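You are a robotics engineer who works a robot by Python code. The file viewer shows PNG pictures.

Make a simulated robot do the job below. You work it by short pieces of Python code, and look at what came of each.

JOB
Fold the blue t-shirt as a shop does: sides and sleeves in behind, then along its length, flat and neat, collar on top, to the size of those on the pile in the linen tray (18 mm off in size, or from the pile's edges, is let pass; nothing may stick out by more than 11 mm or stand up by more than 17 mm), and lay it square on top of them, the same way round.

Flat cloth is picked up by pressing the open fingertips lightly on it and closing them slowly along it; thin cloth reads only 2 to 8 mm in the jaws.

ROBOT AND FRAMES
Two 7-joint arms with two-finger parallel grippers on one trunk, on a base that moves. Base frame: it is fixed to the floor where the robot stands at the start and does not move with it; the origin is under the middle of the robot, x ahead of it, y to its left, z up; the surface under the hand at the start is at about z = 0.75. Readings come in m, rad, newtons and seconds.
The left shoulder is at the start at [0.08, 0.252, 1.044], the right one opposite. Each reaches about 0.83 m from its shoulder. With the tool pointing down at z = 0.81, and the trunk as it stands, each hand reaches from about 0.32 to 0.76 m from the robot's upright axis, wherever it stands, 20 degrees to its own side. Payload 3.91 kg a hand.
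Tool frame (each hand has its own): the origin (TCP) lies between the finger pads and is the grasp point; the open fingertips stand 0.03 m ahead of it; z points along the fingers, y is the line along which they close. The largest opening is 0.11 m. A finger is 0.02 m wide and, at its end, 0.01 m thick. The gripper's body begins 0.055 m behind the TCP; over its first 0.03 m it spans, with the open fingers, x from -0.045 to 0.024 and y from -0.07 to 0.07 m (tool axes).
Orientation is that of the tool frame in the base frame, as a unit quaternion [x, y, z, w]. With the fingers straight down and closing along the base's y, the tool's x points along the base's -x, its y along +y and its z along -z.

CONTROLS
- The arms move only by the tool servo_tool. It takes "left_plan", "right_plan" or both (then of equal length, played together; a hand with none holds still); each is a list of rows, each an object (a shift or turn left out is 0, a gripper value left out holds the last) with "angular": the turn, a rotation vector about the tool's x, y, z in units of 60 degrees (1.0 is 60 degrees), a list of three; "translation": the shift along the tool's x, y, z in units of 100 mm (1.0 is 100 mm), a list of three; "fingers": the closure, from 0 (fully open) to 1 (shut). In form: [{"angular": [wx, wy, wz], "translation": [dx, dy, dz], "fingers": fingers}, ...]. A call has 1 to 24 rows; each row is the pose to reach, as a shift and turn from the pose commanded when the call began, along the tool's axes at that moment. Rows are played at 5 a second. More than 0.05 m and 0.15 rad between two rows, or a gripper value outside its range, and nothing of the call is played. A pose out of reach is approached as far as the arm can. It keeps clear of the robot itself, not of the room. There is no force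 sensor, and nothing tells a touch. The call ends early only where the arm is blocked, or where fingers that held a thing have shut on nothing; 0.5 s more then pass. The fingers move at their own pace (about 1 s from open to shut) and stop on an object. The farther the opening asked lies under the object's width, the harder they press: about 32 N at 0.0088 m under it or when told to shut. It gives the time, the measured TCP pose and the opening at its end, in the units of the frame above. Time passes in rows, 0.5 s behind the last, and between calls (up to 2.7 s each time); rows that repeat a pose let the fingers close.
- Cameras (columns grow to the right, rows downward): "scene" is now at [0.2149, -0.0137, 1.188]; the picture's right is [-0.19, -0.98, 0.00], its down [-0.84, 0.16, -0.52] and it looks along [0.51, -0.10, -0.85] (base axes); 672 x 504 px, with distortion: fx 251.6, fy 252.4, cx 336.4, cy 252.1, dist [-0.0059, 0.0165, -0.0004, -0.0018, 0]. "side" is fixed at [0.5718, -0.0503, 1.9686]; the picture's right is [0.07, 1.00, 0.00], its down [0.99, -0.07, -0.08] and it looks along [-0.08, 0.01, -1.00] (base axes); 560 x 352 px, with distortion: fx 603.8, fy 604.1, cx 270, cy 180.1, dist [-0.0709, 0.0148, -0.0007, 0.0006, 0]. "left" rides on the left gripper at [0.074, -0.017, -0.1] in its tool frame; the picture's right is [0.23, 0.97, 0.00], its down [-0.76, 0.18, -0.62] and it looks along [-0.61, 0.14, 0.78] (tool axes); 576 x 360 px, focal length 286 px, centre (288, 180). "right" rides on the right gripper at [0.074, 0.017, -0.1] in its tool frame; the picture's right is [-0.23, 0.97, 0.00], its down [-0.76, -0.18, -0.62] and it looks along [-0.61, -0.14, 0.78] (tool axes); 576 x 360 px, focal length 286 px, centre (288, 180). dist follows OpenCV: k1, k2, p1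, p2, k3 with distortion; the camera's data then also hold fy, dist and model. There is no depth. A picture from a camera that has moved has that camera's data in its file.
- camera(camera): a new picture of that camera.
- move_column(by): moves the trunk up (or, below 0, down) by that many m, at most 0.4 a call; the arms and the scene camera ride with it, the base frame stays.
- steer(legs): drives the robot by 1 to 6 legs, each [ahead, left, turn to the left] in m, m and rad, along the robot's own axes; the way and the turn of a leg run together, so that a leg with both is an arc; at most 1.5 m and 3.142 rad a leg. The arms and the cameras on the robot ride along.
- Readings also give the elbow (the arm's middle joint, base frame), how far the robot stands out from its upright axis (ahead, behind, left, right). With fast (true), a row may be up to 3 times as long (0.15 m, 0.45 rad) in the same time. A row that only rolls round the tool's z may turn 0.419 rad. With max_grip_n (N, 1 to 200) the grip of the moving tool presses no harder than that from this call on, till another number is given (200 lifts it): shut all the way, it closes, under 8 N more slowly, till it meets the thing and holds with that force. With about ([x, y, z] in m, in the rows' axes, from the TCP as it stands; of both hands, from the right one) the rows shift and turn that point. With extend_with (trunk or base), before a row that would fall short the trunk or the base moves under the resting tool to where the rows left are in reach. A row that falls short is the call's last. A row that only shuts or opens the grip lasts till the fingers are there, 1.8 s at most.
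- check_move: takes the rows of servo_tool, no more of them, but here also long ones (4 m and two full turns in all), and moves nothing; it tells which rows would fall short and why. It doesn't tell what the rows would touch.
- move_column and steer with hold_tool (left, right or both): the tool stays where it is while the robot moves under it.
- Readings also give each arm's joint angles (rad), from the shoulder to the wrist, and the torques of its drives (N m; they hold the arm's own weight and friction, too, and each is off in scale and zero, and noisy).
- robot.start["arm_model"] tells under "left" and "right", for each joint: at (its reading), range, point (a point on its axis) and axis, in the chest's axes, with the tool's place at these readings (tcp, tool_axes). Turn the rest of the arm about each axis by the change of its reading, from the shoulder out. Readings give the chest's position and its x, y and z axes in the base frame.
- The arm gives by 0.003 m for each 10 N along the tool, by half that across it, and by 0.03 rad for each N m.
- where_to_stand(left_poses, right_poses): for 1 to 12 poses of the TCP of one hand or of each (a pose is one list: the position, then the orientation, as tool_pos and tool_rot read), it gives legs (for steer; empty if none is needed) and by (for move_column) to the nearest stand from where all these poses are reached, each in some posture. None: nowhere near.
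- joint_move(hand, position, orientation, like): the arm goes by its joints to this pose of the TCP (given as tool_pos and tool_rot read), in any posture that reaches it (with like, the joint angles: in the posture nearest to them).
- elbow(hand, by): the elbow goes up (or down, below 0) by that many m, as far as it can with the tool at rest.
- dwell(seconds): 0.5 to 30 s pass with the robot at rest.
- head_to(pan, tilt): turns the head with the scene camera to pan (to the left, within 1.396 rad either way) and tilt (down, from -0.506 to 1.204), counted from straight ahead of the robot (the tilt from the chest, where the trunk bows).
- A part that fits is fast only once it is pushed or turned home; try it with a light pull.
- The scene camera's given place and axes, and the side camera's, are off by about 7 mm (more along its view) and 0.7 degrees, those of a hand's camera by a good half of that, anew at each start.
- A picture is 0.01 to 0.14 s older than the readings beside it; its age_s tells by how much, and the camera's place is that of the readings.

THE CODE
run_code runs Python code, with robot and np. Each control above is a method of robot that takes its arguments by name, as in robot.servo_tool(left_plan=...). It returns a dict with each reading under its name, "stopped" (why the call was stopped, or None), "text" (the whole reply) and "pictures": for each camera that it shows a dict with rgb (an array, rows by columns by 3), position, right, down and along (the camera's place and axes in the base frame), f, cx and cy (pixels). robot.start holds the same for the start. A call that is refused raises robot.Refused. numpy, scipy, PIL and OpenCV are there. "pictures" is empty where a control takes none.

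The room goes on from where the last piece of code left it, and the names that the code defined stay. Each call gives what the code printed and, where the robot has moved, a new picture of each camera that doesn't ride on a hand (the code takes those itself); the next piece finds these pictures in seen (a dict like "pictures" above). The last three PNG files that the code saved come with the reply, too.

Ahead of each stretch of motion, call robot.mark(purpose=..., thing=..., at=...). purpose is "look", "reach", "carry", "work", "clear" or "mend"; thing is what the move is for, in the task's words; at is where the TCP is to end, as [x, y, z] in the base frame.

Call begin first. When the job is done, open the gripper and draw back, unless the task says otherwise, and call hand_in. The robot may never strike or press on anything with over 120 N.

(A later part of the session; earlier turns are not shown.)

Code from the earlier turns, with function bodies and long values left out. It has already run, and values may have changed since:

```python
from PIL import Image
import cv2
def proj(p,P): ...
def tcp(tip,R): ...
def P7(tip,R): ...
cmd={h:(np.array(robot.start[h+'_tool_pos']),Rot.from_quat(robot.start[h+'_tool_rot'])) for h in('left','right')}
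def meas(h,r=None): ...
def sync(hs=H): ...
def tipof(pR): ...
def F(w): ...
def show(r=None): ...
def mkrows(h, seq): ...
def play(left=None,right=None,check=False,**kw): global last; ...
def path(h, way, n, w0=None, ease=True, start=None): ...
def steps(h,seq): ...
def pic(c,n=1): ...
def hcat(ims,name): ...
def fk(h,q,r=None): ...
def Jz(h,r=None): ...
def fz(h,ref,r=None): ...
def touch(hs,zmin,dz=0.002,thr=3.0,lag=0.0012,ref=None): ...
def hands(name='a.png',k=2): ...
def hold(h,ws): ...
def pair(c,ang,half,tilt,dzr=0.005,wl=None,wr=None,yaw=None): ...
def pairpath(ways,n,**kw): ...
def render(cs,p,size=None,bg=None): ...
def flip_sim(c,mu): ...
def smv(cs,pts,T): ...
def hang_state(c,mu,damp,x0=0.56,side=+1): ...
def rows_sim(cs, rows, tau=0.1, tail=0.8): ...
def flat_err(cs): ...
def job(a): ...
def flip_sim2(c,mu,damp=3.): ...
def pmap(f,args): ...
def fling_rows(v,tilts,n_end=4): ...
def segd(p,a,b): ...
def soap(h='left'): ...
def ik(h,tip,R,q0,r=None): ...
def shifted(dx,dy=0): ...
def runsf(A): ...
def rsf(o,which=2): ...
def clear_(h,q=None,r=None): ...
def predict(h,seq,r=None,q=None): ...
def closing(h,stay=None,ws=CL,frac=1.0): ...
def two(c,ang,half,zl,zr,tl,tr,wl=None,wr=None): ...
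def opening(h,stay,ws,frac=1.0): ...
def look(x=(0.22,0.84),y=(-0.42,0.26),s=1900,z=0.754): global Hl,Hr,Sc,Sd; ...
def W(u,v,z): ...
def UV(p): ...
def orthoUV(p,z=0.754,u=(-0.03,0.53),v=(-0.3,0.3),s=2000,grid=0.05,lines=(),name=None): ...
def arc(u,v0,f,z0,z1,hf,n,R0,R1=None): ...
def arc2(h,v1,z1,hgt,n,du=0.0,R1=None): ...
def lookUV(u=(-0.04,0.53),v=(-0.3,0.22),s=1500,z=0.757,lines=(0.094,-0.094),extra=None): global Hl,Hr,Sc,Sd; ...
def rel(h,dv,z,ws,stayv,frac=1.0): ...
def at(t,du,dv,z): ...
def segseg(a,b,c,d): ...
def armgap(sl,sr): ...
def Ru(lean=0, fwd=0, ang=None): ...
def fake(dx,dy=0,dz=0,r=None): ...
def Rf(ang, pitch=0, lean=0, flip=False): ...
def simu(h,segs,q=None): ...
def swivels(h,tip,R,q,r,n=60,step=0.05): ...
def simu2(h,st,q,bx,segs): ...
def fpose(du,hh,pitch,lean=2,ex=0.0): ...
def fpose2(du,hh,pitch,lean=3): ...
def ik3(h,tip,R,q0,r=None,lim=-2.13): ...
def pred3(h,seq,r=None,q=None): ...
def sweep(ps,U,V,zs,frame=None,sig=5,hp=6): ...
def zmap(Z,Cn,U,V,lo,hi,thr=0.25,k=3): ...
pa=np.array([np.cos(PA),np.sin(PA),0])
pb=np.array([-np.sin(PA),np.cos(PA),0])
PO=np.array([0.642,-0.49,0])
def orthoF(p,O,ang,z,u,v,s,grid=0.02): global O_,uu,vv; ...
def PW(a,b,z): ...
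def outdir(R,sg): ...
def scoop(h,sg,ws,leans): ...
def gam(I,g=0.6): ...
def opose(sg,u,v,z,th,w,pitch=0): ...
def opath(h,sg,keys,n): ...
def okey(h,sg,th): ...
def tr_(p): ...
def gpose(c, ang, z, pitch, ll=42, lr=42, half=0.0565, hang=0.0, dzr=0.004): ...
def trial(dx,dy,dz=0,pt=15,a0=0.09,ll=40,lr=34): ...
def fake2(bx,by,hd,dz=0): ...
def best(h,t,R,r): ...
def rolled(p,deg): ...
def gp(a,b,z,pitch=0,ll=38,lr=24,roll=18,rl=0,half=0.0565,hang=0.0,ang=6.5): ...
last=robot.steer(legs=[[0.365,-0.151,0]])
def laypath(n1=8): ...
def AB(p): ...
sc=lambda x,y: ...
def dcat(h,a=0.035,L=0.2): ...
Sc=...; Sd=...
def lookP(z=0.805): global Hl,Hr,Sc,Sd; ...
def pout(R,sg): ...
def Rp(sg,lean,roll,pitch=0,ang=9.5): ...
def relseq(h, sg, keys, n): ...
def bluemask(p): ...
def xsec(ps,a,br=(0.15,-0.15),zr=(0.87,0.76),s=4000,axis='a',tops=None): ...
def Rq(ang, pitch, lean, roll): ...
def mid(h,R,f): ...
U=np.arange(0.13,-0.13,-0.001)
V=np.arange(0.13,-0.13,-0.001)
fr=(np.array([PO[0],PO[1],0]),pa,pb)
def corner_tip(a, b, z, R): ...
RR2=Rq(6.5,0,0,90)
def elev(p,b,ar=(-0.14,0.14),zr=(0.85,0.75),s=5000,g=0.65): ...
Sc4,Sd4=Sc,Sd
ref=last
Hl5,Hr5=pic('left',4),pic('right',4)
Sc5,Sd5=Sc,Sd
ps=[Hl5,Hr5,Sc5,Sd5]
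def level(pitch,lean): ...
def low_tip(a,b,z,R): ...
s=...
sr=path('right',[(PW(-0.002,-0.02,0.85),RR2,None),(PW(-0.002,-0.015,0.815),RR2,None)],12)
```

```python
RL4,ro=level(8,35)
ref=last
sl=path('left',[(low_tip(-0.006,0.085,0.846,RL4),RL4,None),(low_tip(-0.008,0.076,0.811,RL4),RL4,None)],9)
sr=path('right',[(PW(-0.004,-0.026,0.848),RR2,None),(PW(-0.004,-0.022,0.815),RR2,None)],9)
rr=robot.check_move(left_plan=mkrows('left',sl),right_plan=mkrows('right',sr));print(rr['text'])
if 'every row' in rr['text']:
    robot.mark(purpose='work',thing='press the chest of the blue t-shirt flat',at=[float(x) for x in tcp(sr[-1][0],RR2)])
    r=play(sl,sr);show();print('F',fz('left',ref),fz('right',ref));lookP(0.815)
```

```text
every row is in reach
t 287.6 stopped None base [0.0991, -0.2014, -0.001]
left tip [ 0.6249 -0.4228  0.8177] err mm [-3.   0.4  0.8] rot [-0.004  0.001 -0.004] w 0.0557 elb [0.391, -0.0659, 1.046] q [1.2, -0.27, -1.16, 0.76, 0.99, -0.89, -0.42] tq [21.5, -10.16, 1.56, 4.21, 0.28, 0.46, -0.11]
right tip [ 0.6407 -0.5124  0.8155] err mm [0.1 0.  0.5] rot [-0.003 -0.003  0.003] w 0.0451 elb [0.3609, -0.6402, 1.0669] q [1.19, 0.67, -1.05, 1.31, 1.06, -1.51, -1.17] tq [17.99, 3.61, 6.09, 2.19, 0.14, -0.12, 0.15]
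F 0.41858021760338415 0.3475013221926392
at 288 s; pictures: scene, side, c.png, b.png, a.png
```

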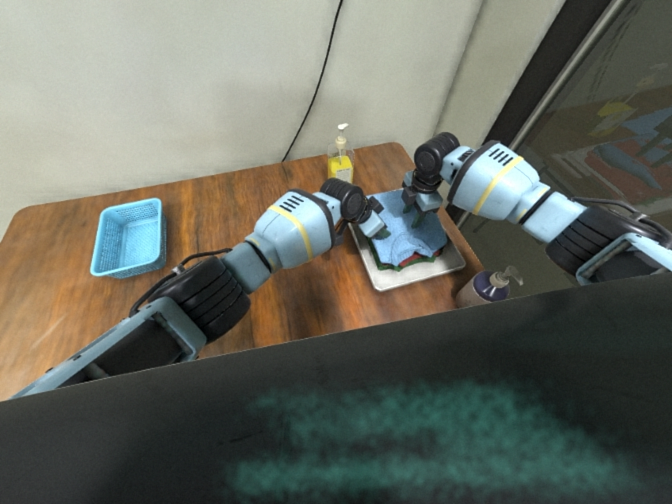

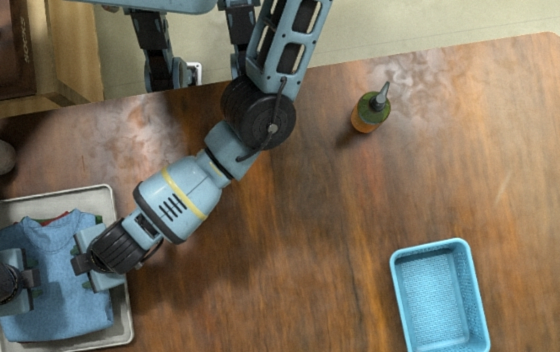

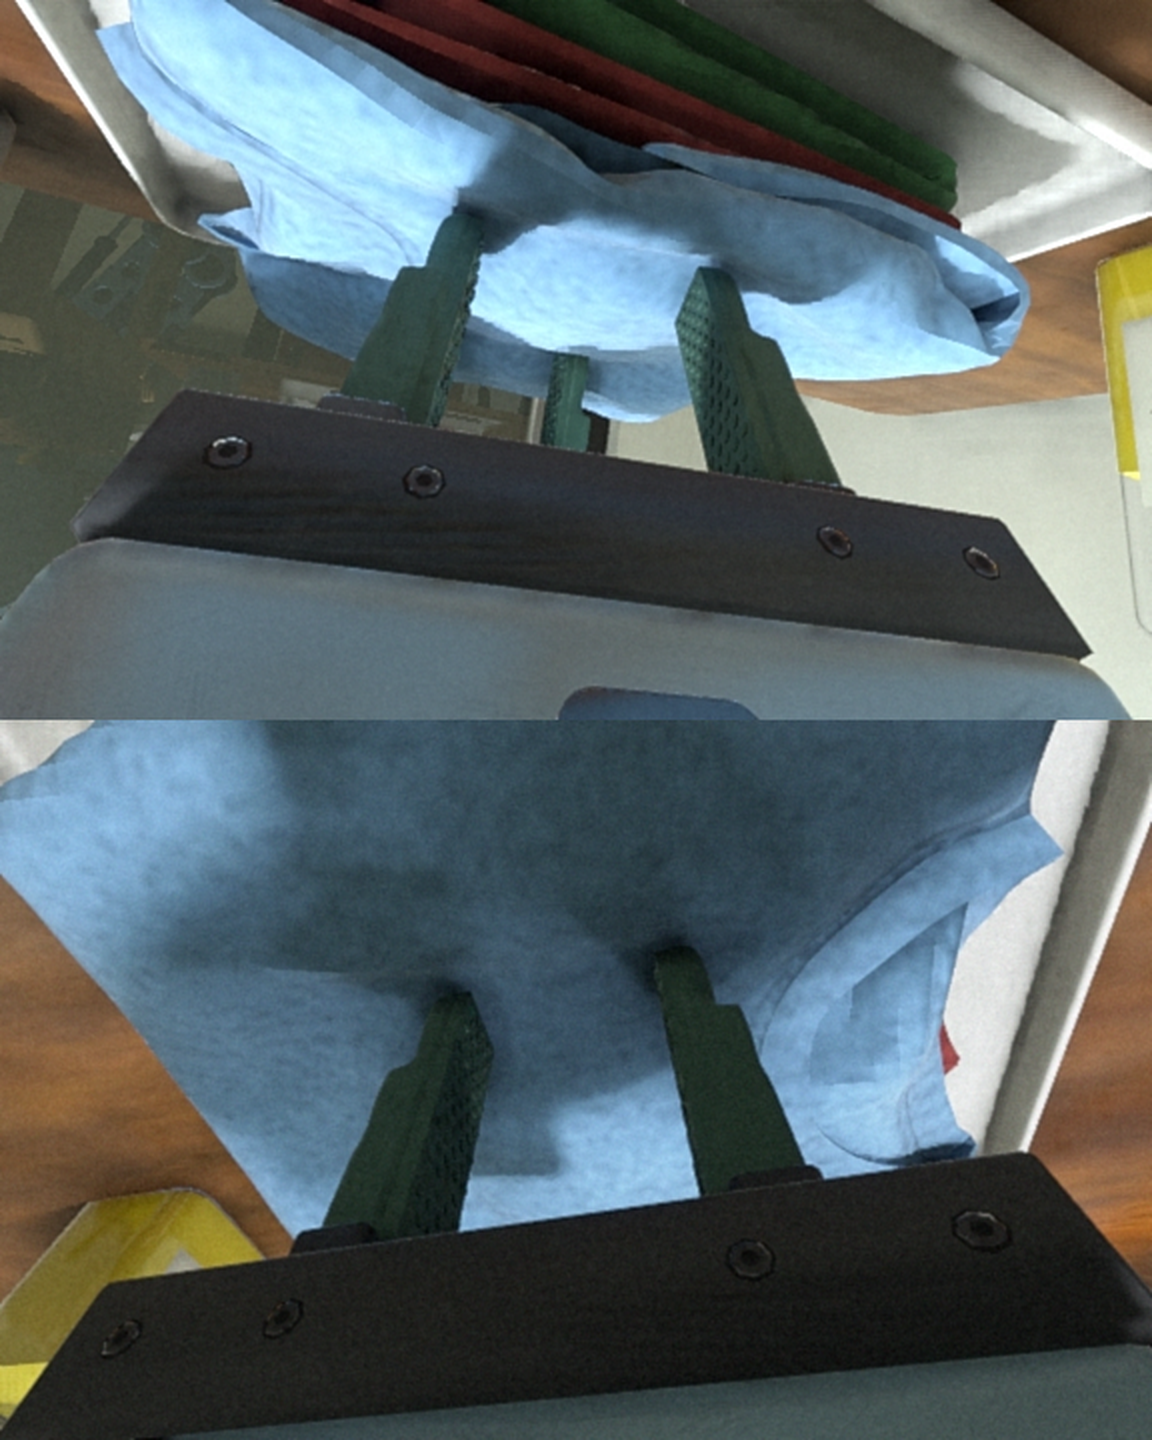

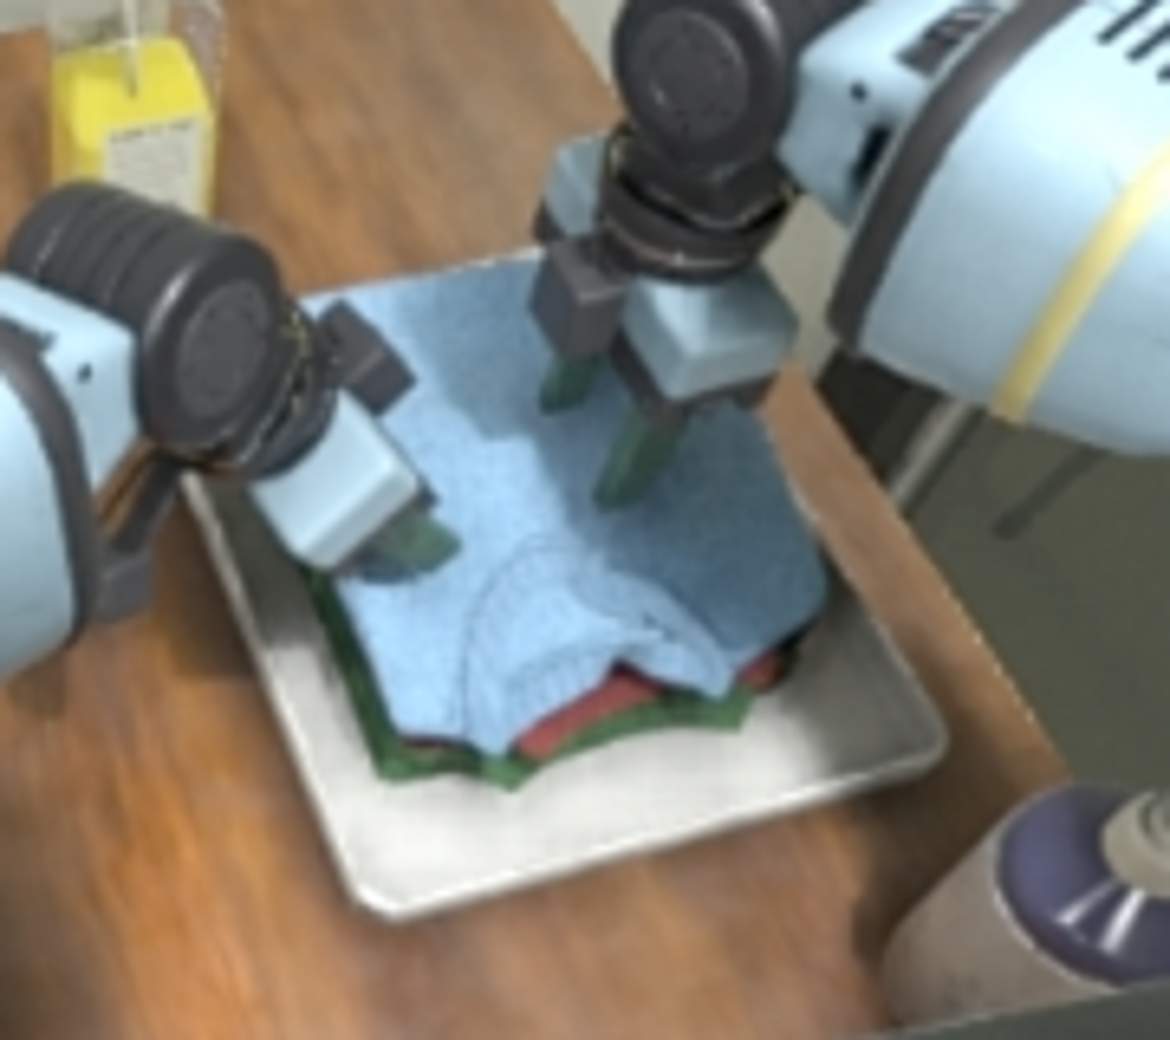

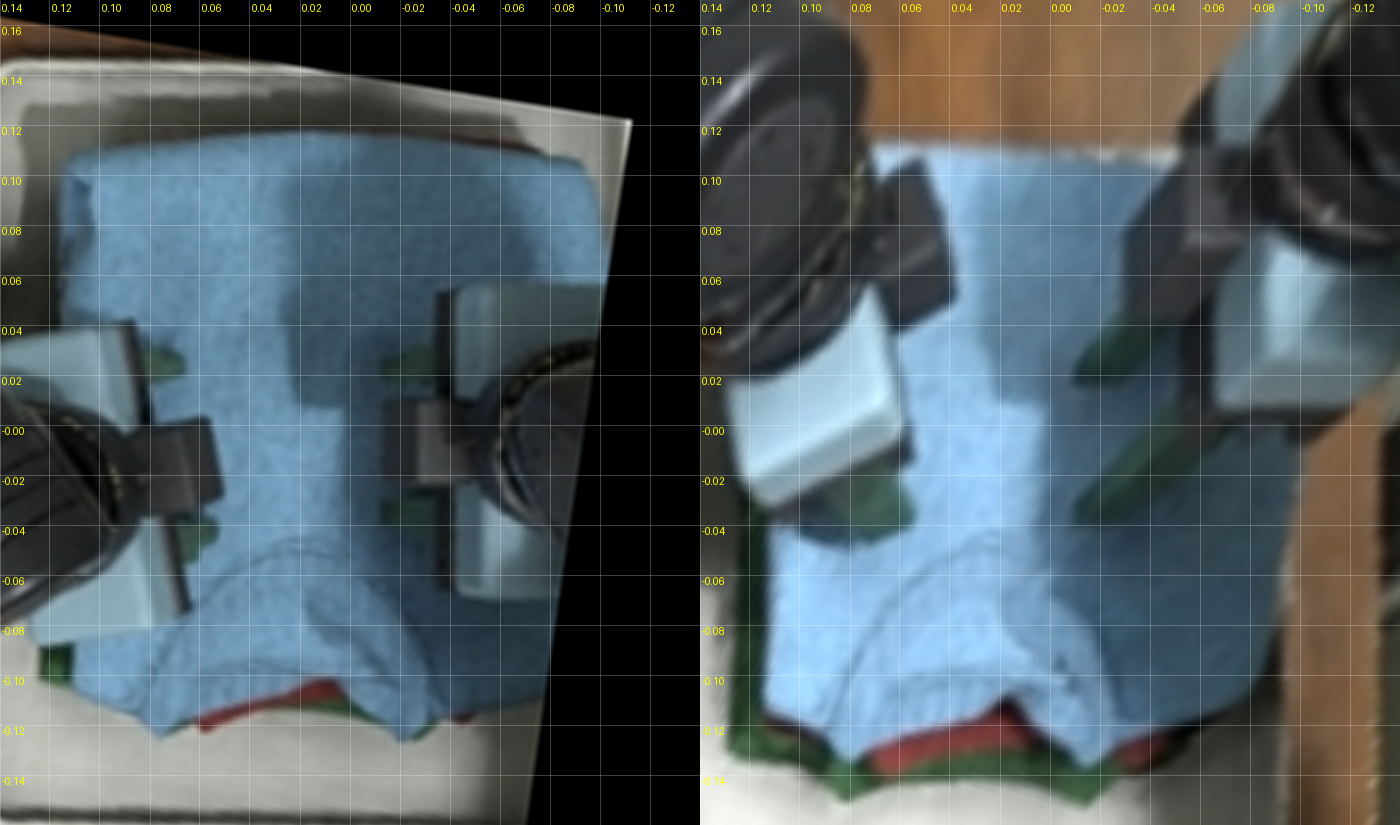

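```python
ref2=last
touch(['left','right'],0.803,dz=0.004,thr=3.0,lag=0.001,ref=ref2)
```

```text
left z 0.8128 lag 0.5 mm  F -0.1
right z 0.8110 lag 0.2 mm  F 1.2
left z 0.8088 lag 0.3 mm  F -0.1
right z 0.8070 lag 0.8 mm  F 1.3
left z 0.8048 lag 1.6 mm  F 3.1
right z 0.8030 lag 1.9 mm  F 5.7
at 290 s; pictures: scene, side
```

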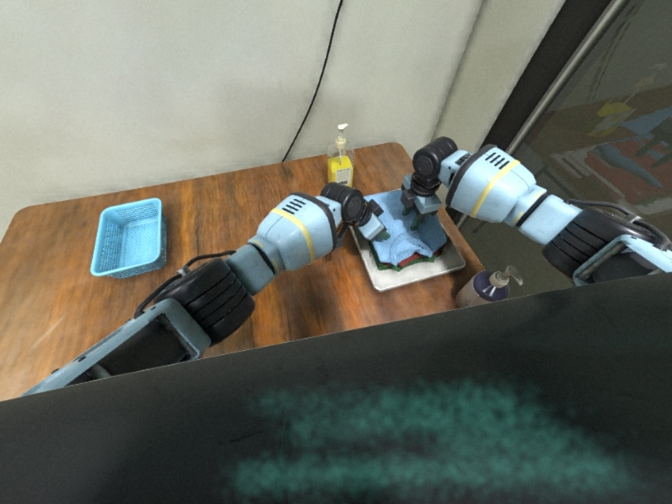

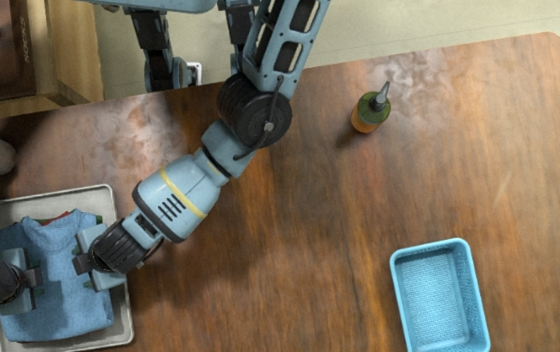

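```python
SdA=pic('side',4)
d=-0.0065*pb
sl=path('left',[(tipof(cmd['left'])+d,RL4,None)],3)
sr=path('right',[(tipof(cmd['right'])+d,RR2,None)],3)
robot.mark(purpose='work',thing='centre the blue t-shirt on the pile',at=[float(x) for x in tcp(sr[-1][0],RR2)])
r=play(sl,sr);show();print('F',fz('left',ref2),fz('right',ref2))
SdB=pic('side',4)
hcat([orthoF(p,PO,6.5,0.812,(-0.17,0.17),(-0.12,0.16),2500) for p in (SdA,SdB)],'a.png')
```

```text
t 291.2 stopped None base [0.0991, -0.2014, -0.001]
left tip [ 0.626  -0.4284  0.8069] err mm [-2.6  1.3  2. ] rot [-0.002  0.001 -0.002] w 0.0557 elb [0.4011, -0.0751, 1.068] q [1.3, -0.29, -1.42, 0.66, 1.25, -0.76, -0.42] tq [21.04, -10.2, 1.86, 2.11, 0.37, 0.3, -0.13]
right tip [ 0.6412 -0.517   0.8055] err mm [-0.3  1.8  2.5] rot [-0.001 -0.007  0.003] w 0.0451 elb [0.3601, -0.6401, 1.0642] q [1.18, 0.66, -1.04, 1.28, 1.06, -1.49, -1.19] tq [16.19, 4.93, 5.16, 0.47, -0.21, -0.31, 0.12]
F 1.4598500667950511 3.8332001136246987
at 292 s; pictures: scene, side, a.png
```

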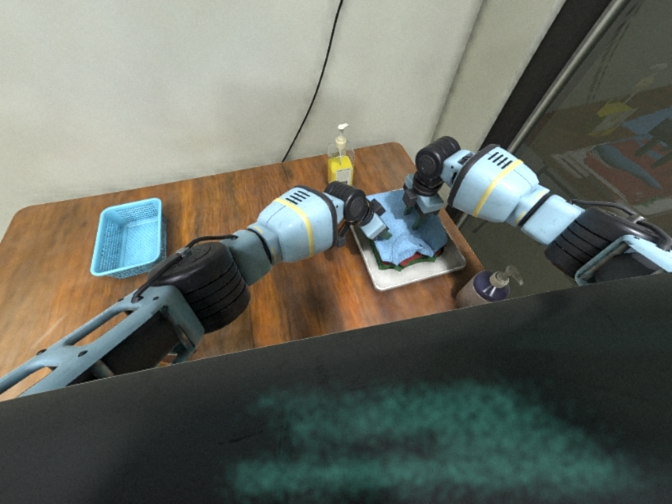

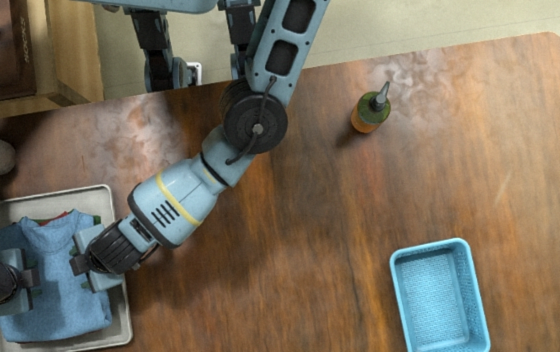

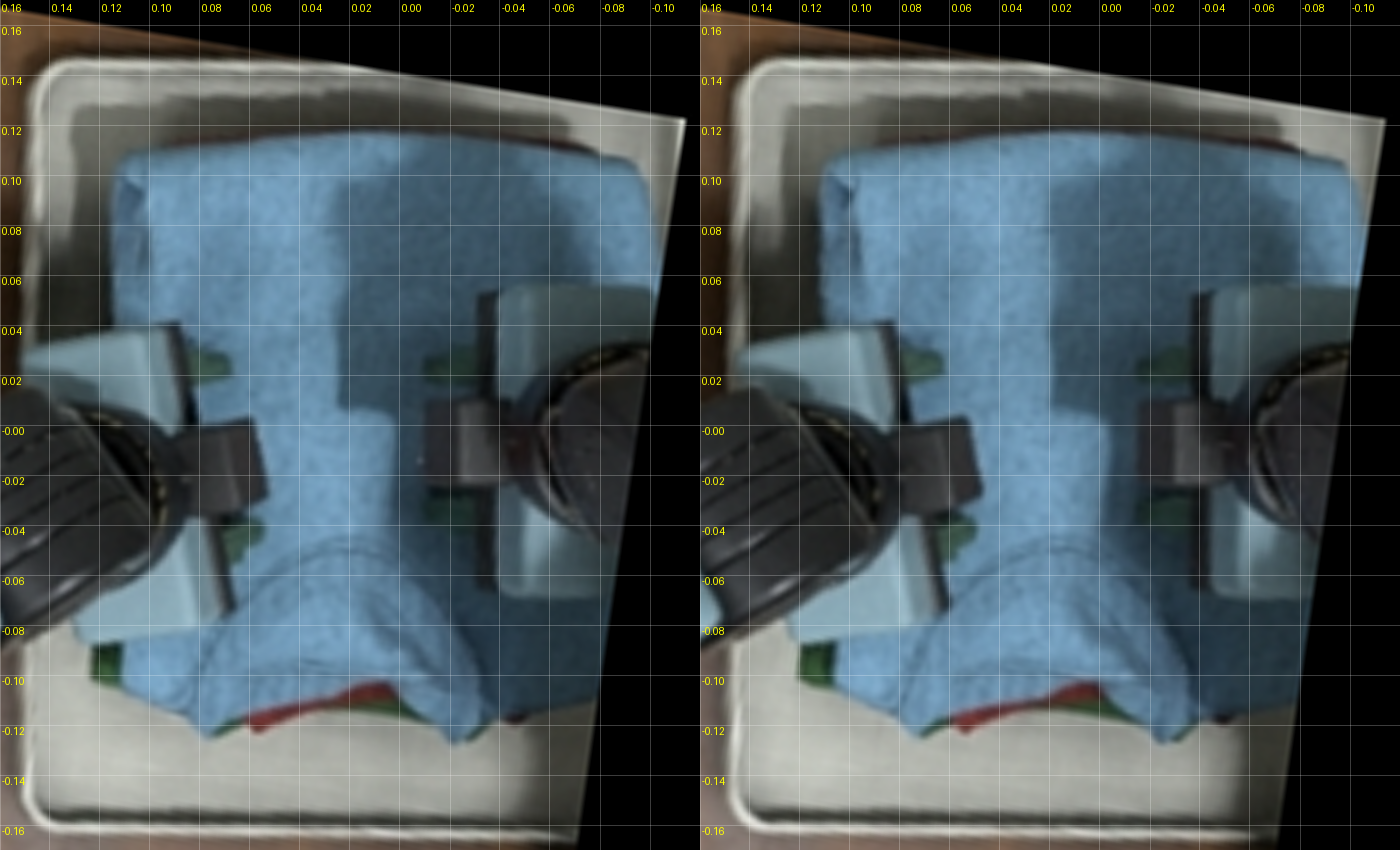

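```python
tl,tr=tipof(cmd['left']),tipof(cmd['right'])
RL5=Rq(6.5,8,33,-95)
sl=path('left',[(tl+[0,0,0.028]+0.004*pb,RL4,None),(PW(0.0,0.15,0.862),RL5,0.085)],9)
sr=path('right',[(tr+[0,0,0.03],RR2,None),(PW(0.005,-0.06,0.89),RR2,0.085)],9)
robot.mark(purpose='clear',thing='blue t-shirt',at=[float(x) for x in tcp(sr[-1][0],RR2)])
r=play(sl,sr);show();lookP(0.815)
Hl6,Hr6=pic('left',4),pic('right',4);Sc6,Sd6=pic('scene',16),pic('side',16)
```

```text
Traceback (most recent call last):
  File "code154", line 3, in <module>
    sl=path('left',[(tl+[0,0,0.028]+0.004*pb,RL4,None),(PW(0.0,0.15,0.862),RL5,0.085)],9)
  File "code8", line 47, in path
    W=list(np.interp(u,s,[w0]+ws))
           ~~~~~~~~~^^^^^^^^^^^^^
TypeError: Cannot cast array data from dtype('O') to dtype('float64') according to the rule 'safe'
at 292 s; pictures: none, as the robot has not moved
```

```python
sl=path('left',[(tl+[0,0,0.028]+0.004*pb,RL4,0.0557),(PW(0.0,0.15,0.862),RL5,0.085)],9)
sr=path('right',[(tr+[0,0,0.03],RR2,0.0451),(PW(0.005,-0.06,0.89),RR2,0.085)],9)
robot.mark(purpose='clear',thing='blue t-shirt',at=[float(x) for x in tcp(sr[-1][0],RR2)])
r=play(sl,sr);show();lookP(0.815)
Hl6,Hr6=pic('left',4),pic('right',4);Sc6,Sd6=pic('scene',16),pic('side',16)
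```

```text
t 293.8 stopped None base [0.0991, -0.2014, -0.001]
left tip [ 0.6224 -0.3403  0.8637] err mm [-2.6  0.7  1.7] rot [-0.004 -0.001 -0.002] w 0.0854 elb [0.4351, 0.045, 1.0811] q [1.4, 0.08, -1.45, 1.24, 1.19, -0.91, -0.28] tq [23.09, -5.61, 4.21, 1.47, 0.34, 0.41, -0.11]
right tip [ 0.6534 -0.5494  0.891 ] err mm [-0.5 -0.4  1. ] rot [-0.001 -0.004  0.003] w 0.0848 elb [0.3649, -0.66, 1.0989] q [1.29, 0.74, -0.98, 1.33, 1.13, -1.65, -1.23] tq [19.02, 2.87, 6.3, 0.97, 0.06, -0.28, 0.18]
at 294 s; pictures: scene, side, c.png, b.png, a.png
```

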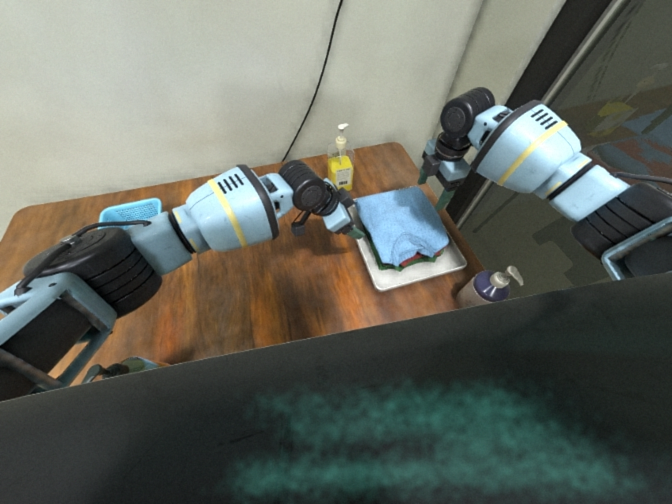

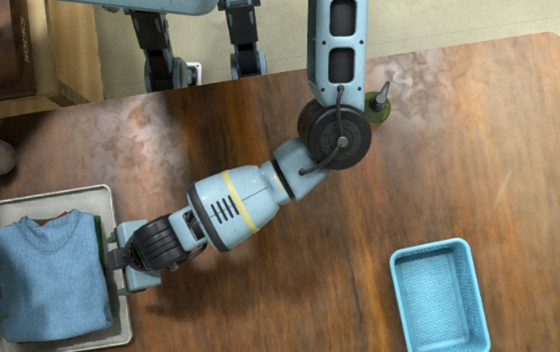

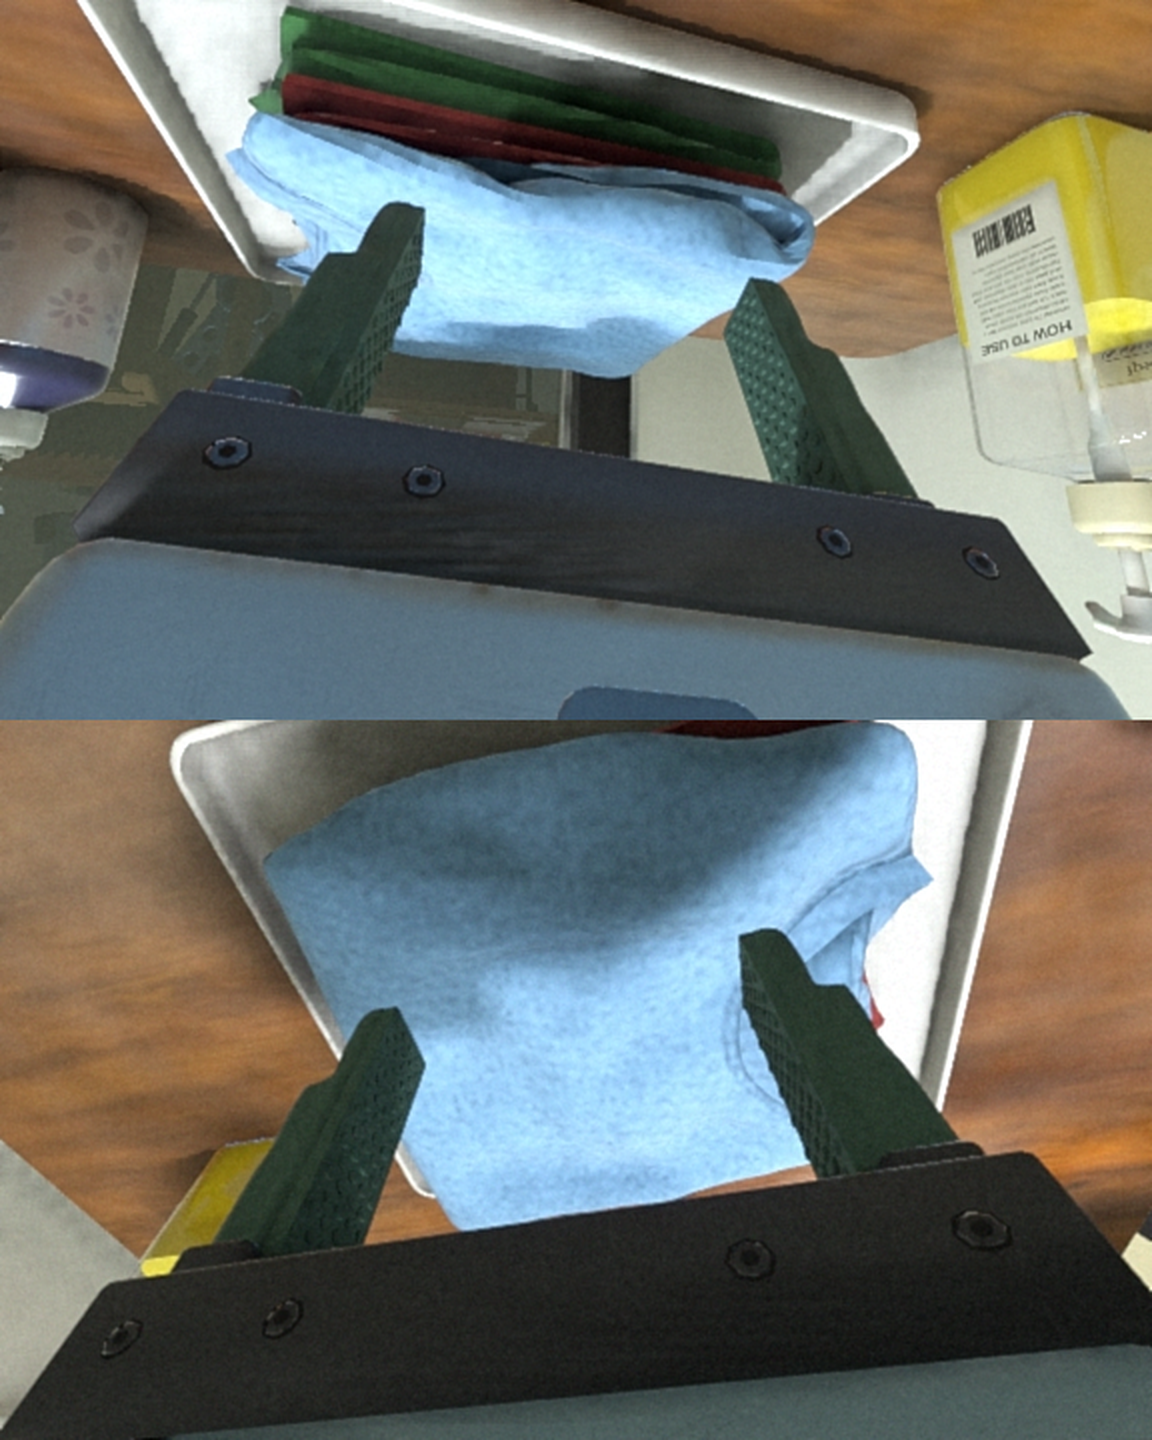

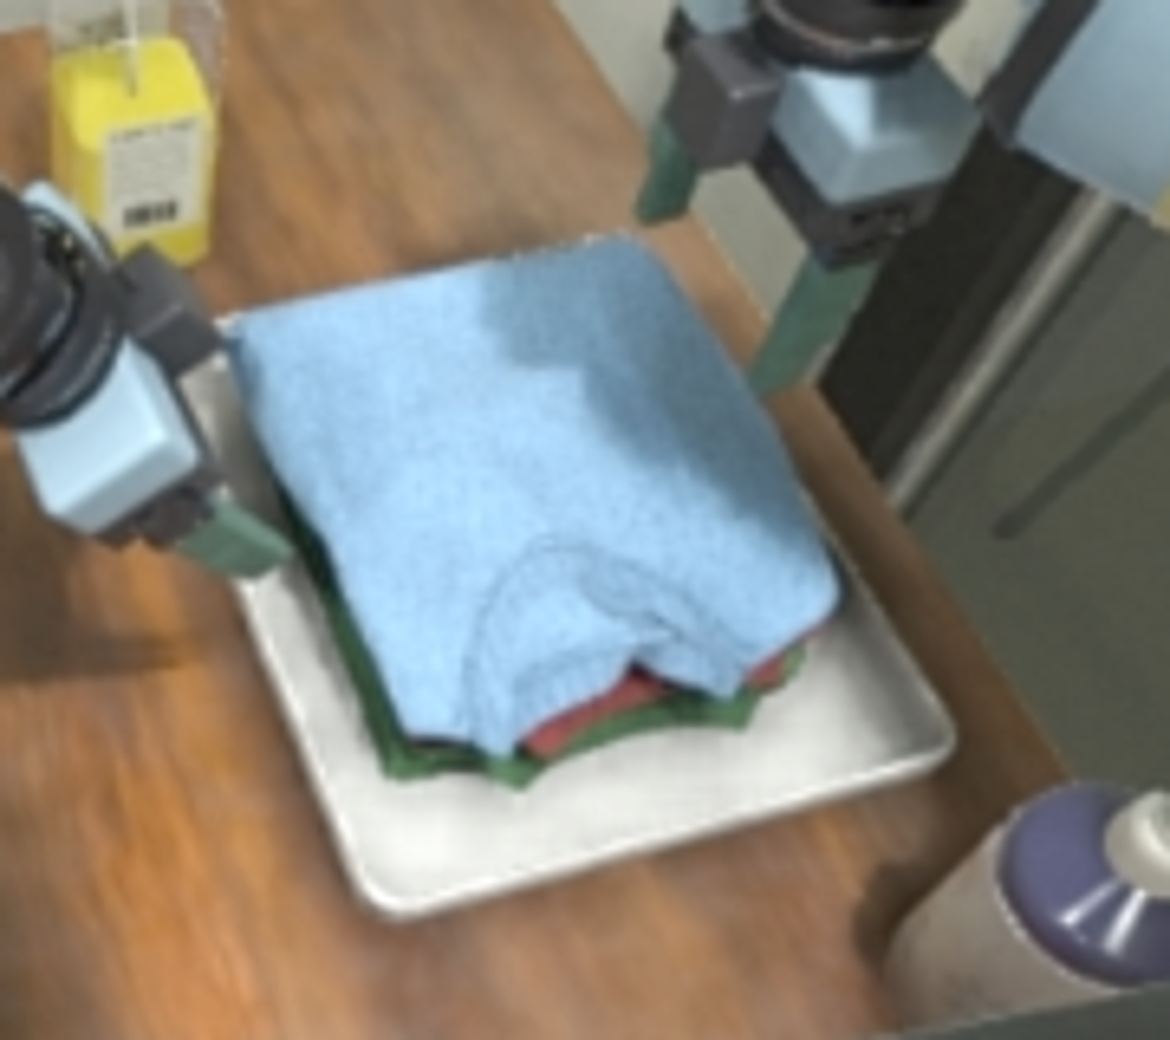

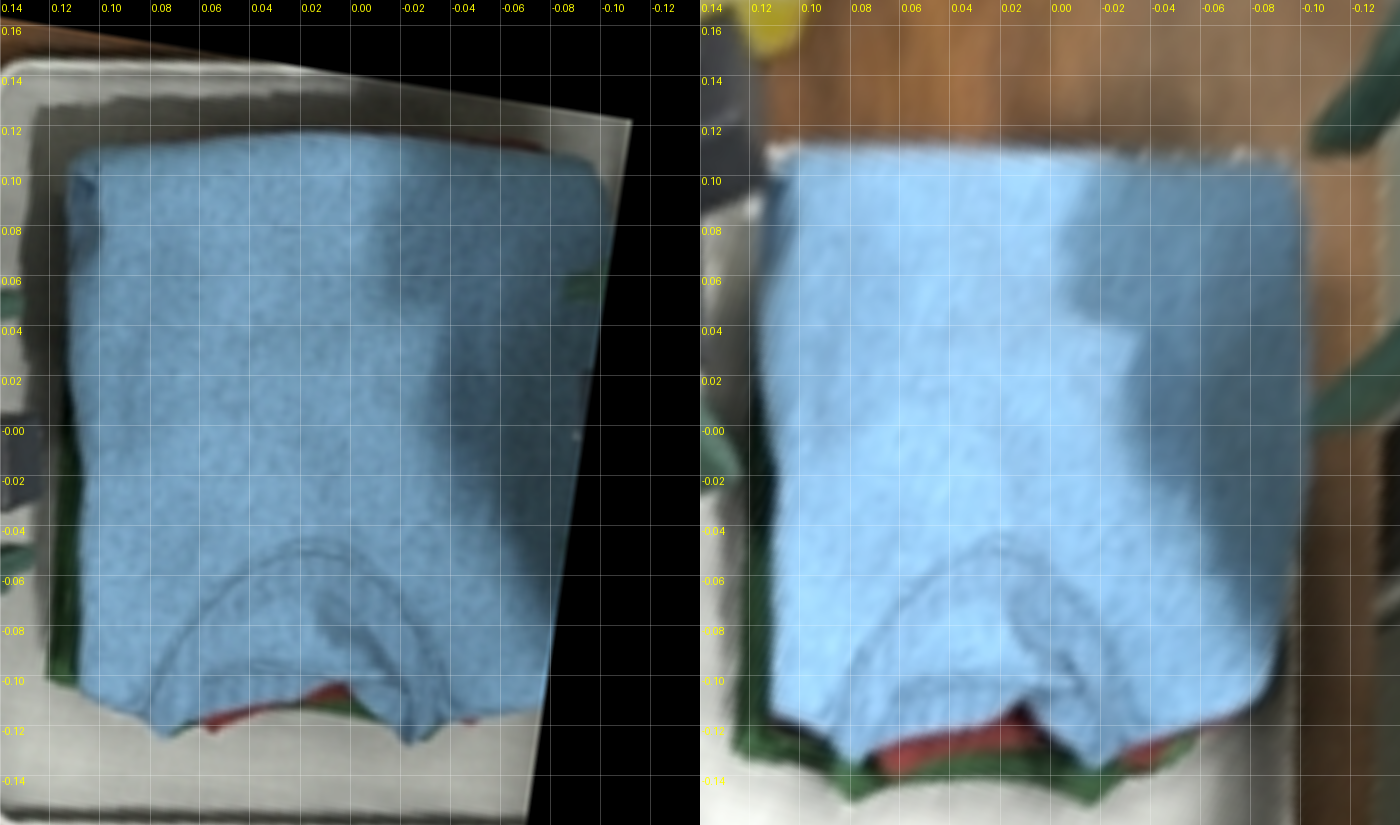

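```python
ps=[Hl6,Hr6,Sc6,Sd6]
Image.fromarray(np.vstack([xsec(ps,a,br=(0.14,-0.14),zr=(0.84,0.78)) for a in (0.09,0.06,0.03,0.0,-0.03,-0.085)])).save('a.png')
zs2=np.arange(0.79,0.845,0.001)
outs=[]
for pp in ([Hr6,Sd6],[Hl6,Sd6],[Sc6,Sd6]):
    Z,Cn,_=sweep(pp,U,V,zs2,frame=fr,sig=8,hp=5)
    outs.append(np.array(zmap(Z,Cn,U,V,0.795,0.845,thr=0.25,k=2)))
Image.fromarray(np.hstack(outs)).save('b.png')
Image.fromarray(np.vstack([elev(Hl6,-0.08,zr=(0.85,0.78)),elev(Hl6,0.09,zr=(0.85,0.77)),elev(Hr6,0.09,zr=(0.85,0.79))])).save('c.png')
# shift of the tray
def prof(p,z,a0,a1,b0,b1):
    B=np.arange(b0,b1,0.0005);A=np.arange(a0,a1,0.002);P=PO+A[:,None,None]*pa+B[None,:,None]*pb+[0,0,z]
    uv=proj(p,P).astype(np.float32);return B,cv2.remap(p['rgb'].astype(np.float32),uv[...,0],uv[...,1],cv2.INTER_CUBIC).mean(0)
for p in (Sd4,Sd6):
    for a0,a1 in ((-0.15,-0.125),(0.11,0.135)):
        B,I=prof(p,0.768,a0,a1,0.12,0.16);g=np.gradient(I[:,2]);print(round(B[g.argmin()],4),end=' ')
    print()
```

```text
0.139 0.135 
0.1365 0.1315
at 294 s; pictures: a.png, b.png, c.png
```

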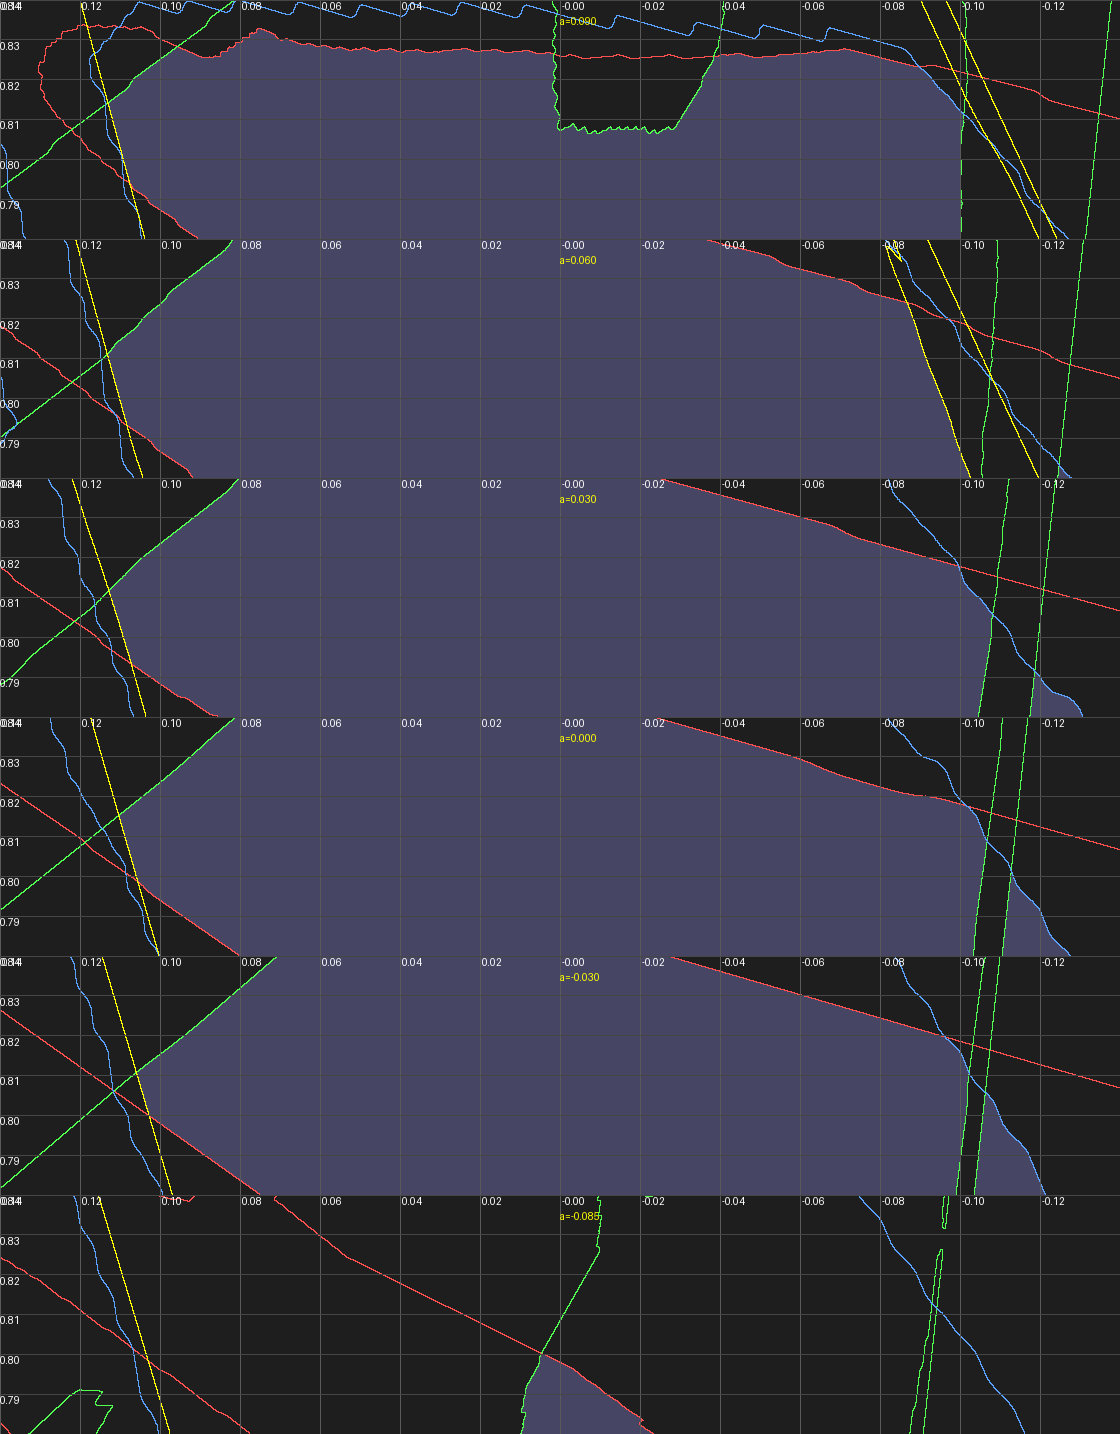

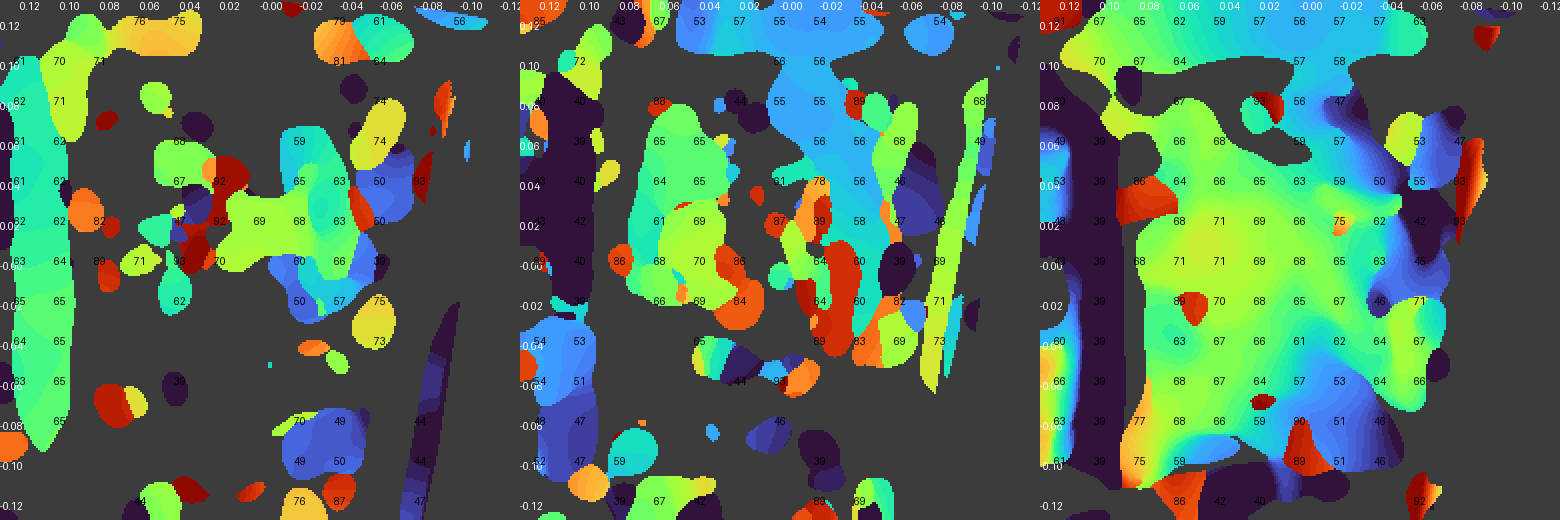

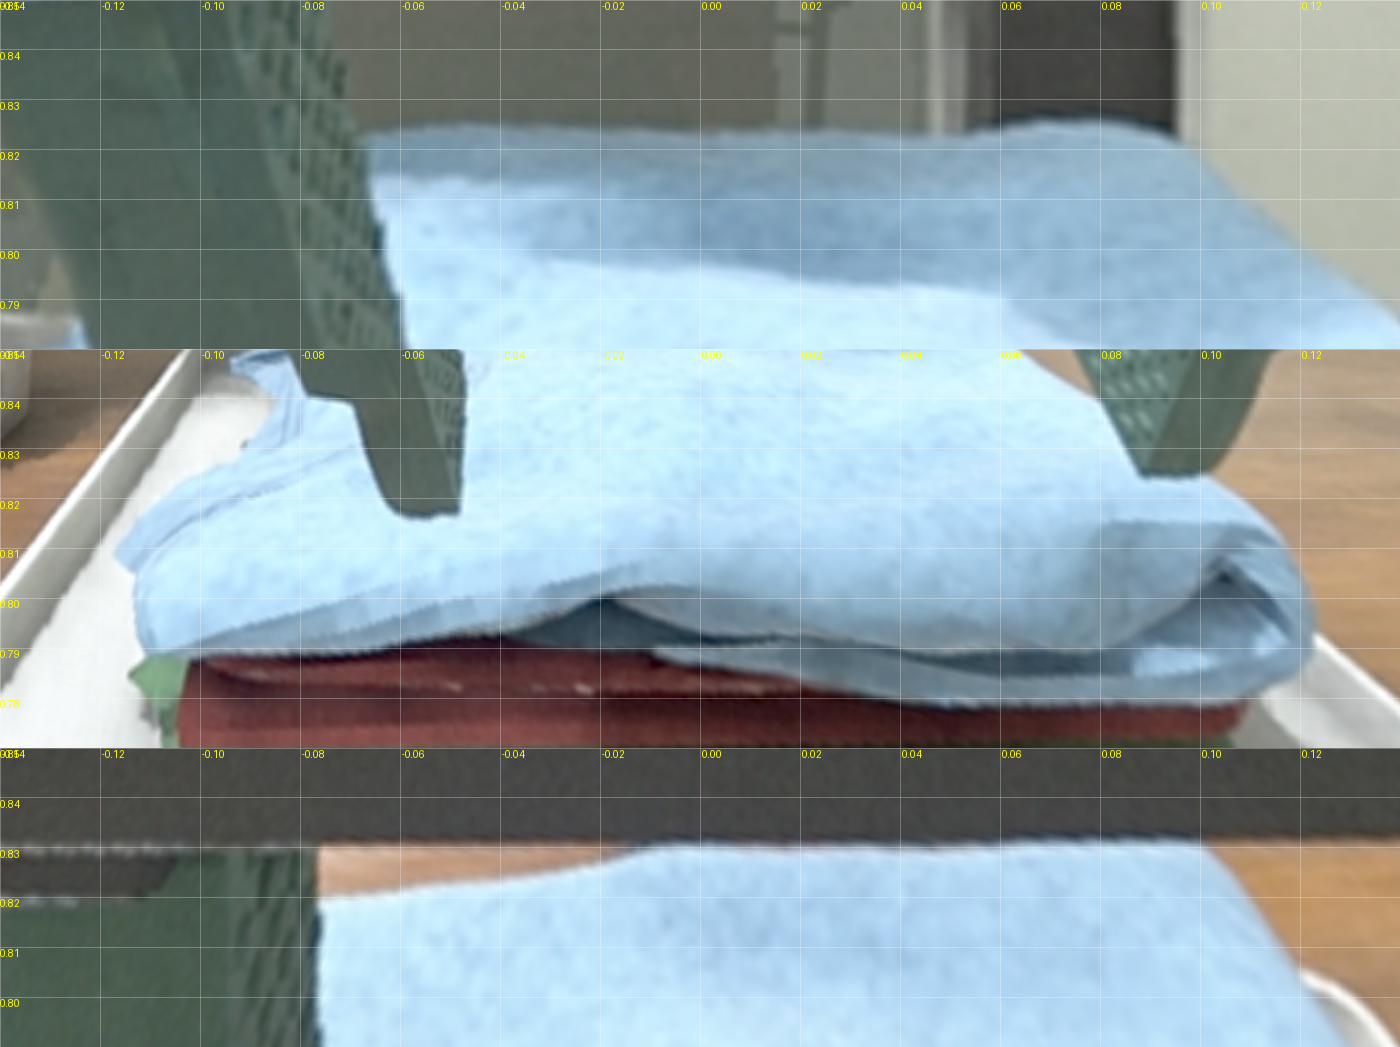

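```python
def face_tip(a,b,z): return PW(a,b+0.01,z)   # right hand, pushing toward -b with the fingers' +x face at b
RL6=Rq(6.5,8,33,-92)
sl=path('left',[(PW(-0.005,0.245,0.865),RL6,0.10)],8);sl+=[sl[-1]]*6
sr=path('right',[(PW(0.045,0.07,0.872),RR2,0.06),(face_tip(0.06,0.118,0.842),RR2,0.05),(face_tip(0.061,0.119,0.799),RR2,0.05)],14)
print(steps('left',sl),steps('right',sr));print(pred3('left',sl));print(pred3('right',sr+path('right',[(face_tip(0.061,0.085,0.797),RR2,None)],3,start=sr[-1][:2])));print(armgap(sl,sr))
rr=robot.check_move(left_plan=mkrows('left',sl),right_plan=mkrows('right',sr));print(rr['text'])
```

```text
(np.float64(0.015), 0.008) (np.float64(0.027), 0.0)
([0.204, 0.197, 0.19, 0.184, 0.178, 0.175, 0.172, 0.171, 0.171, 0.171, 0.171, 0.171, 0.171, 0.171], array([0.423, 0.138, 1.082]), array([ 1.38,  0.36, -1.45,  1.53,  1.2 , -0.91, -0.33]), np.float64(0.0002))
([0.169, 0.167, 0.165, 0.163, 0.16, 0.158, 0.158, 0.16, 0.165, 0.171, 0.172, 0.17, 0.169, 0.169, 0.165, 0.161, 0.158], array([ 0.418, -0.524,  1.065]), array([ 1.3 ,  0.29, -1.11,  0.92,  0.99, -1.47, -1.14]), np.float64(0.0002))
[0.226 0.224 0.223 0.22  0.217 0.211 0.203 0.191 0.17  0.154 0.15  0.15
 0.15  0.149]
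every row is in reach
at 294 s; pictures: scene, side
```

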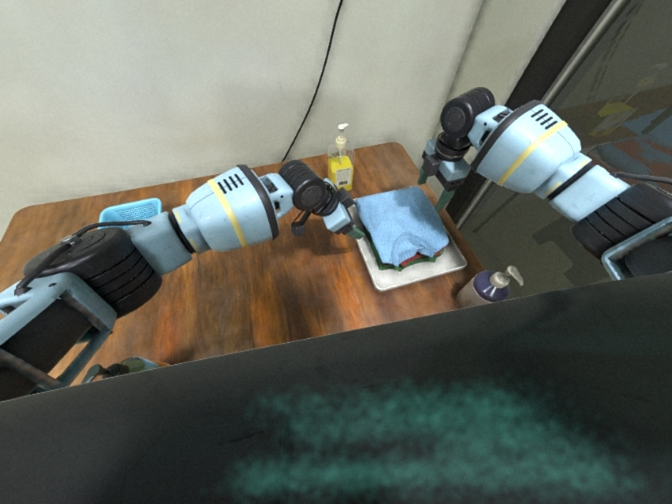

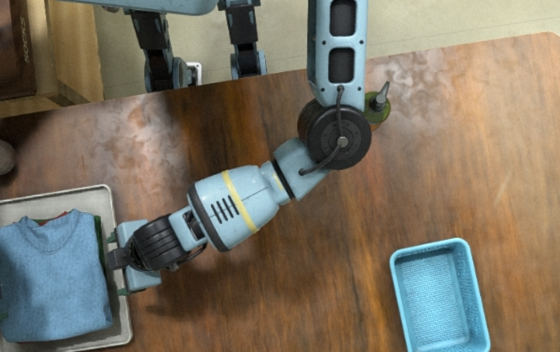

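```python
robot.mark(purpose='reach',thing='left edge of the blue t-shirt',at=[float(x) for x in tcp(sr[-1][0],RR2)])
r=play(sl,sr);show();lookP(0.81)
Hl7=pic('left',4)
Image.fromarray(np.vstack([elev(Hl7,0.108,zr=(0.84,0.76)),elev(Hl7,0.136,zr=(0.84,0.76))])).save('b.png')
print(AB(Hl7['position']),Hl7['position'][2])
```

```text
t 297.1 stopped None base [0.0991, -0.2014, -0.001]
left tip [ 0.607  -0.2471  0.8663] err mm [-2.4  0.1  1.3] rot [-0.003 -0.001  0.001] w 0.0986 elb [0.4221, 0.1399, 1.0819] q [1.38, 0.36, -1.46, 1.54, 1.2, -0.91, -0.32] tq [22.29, -2.32, 4.11, 1.68, 0.22, 0.5, -0.19]
right tip [ 0.6879 -0.3545  0.799 ] err mm [-0.1  0.4 -0. ] rot [-0. -0. -0.] w 0.0496 elb [0.422, -0.5052, 1.0642] q [1.3, 0.23, -1.12, 0.92, 0.97, -1.48, -1.09] tq [21.76, -0.68, 4.47, 2.31, 0.1, -0.09, 0.14]
[-0.0383  0.3832] 0.9364048575013183
at 297 s; pictures: scene, side, c.png, a.png, b.png
```

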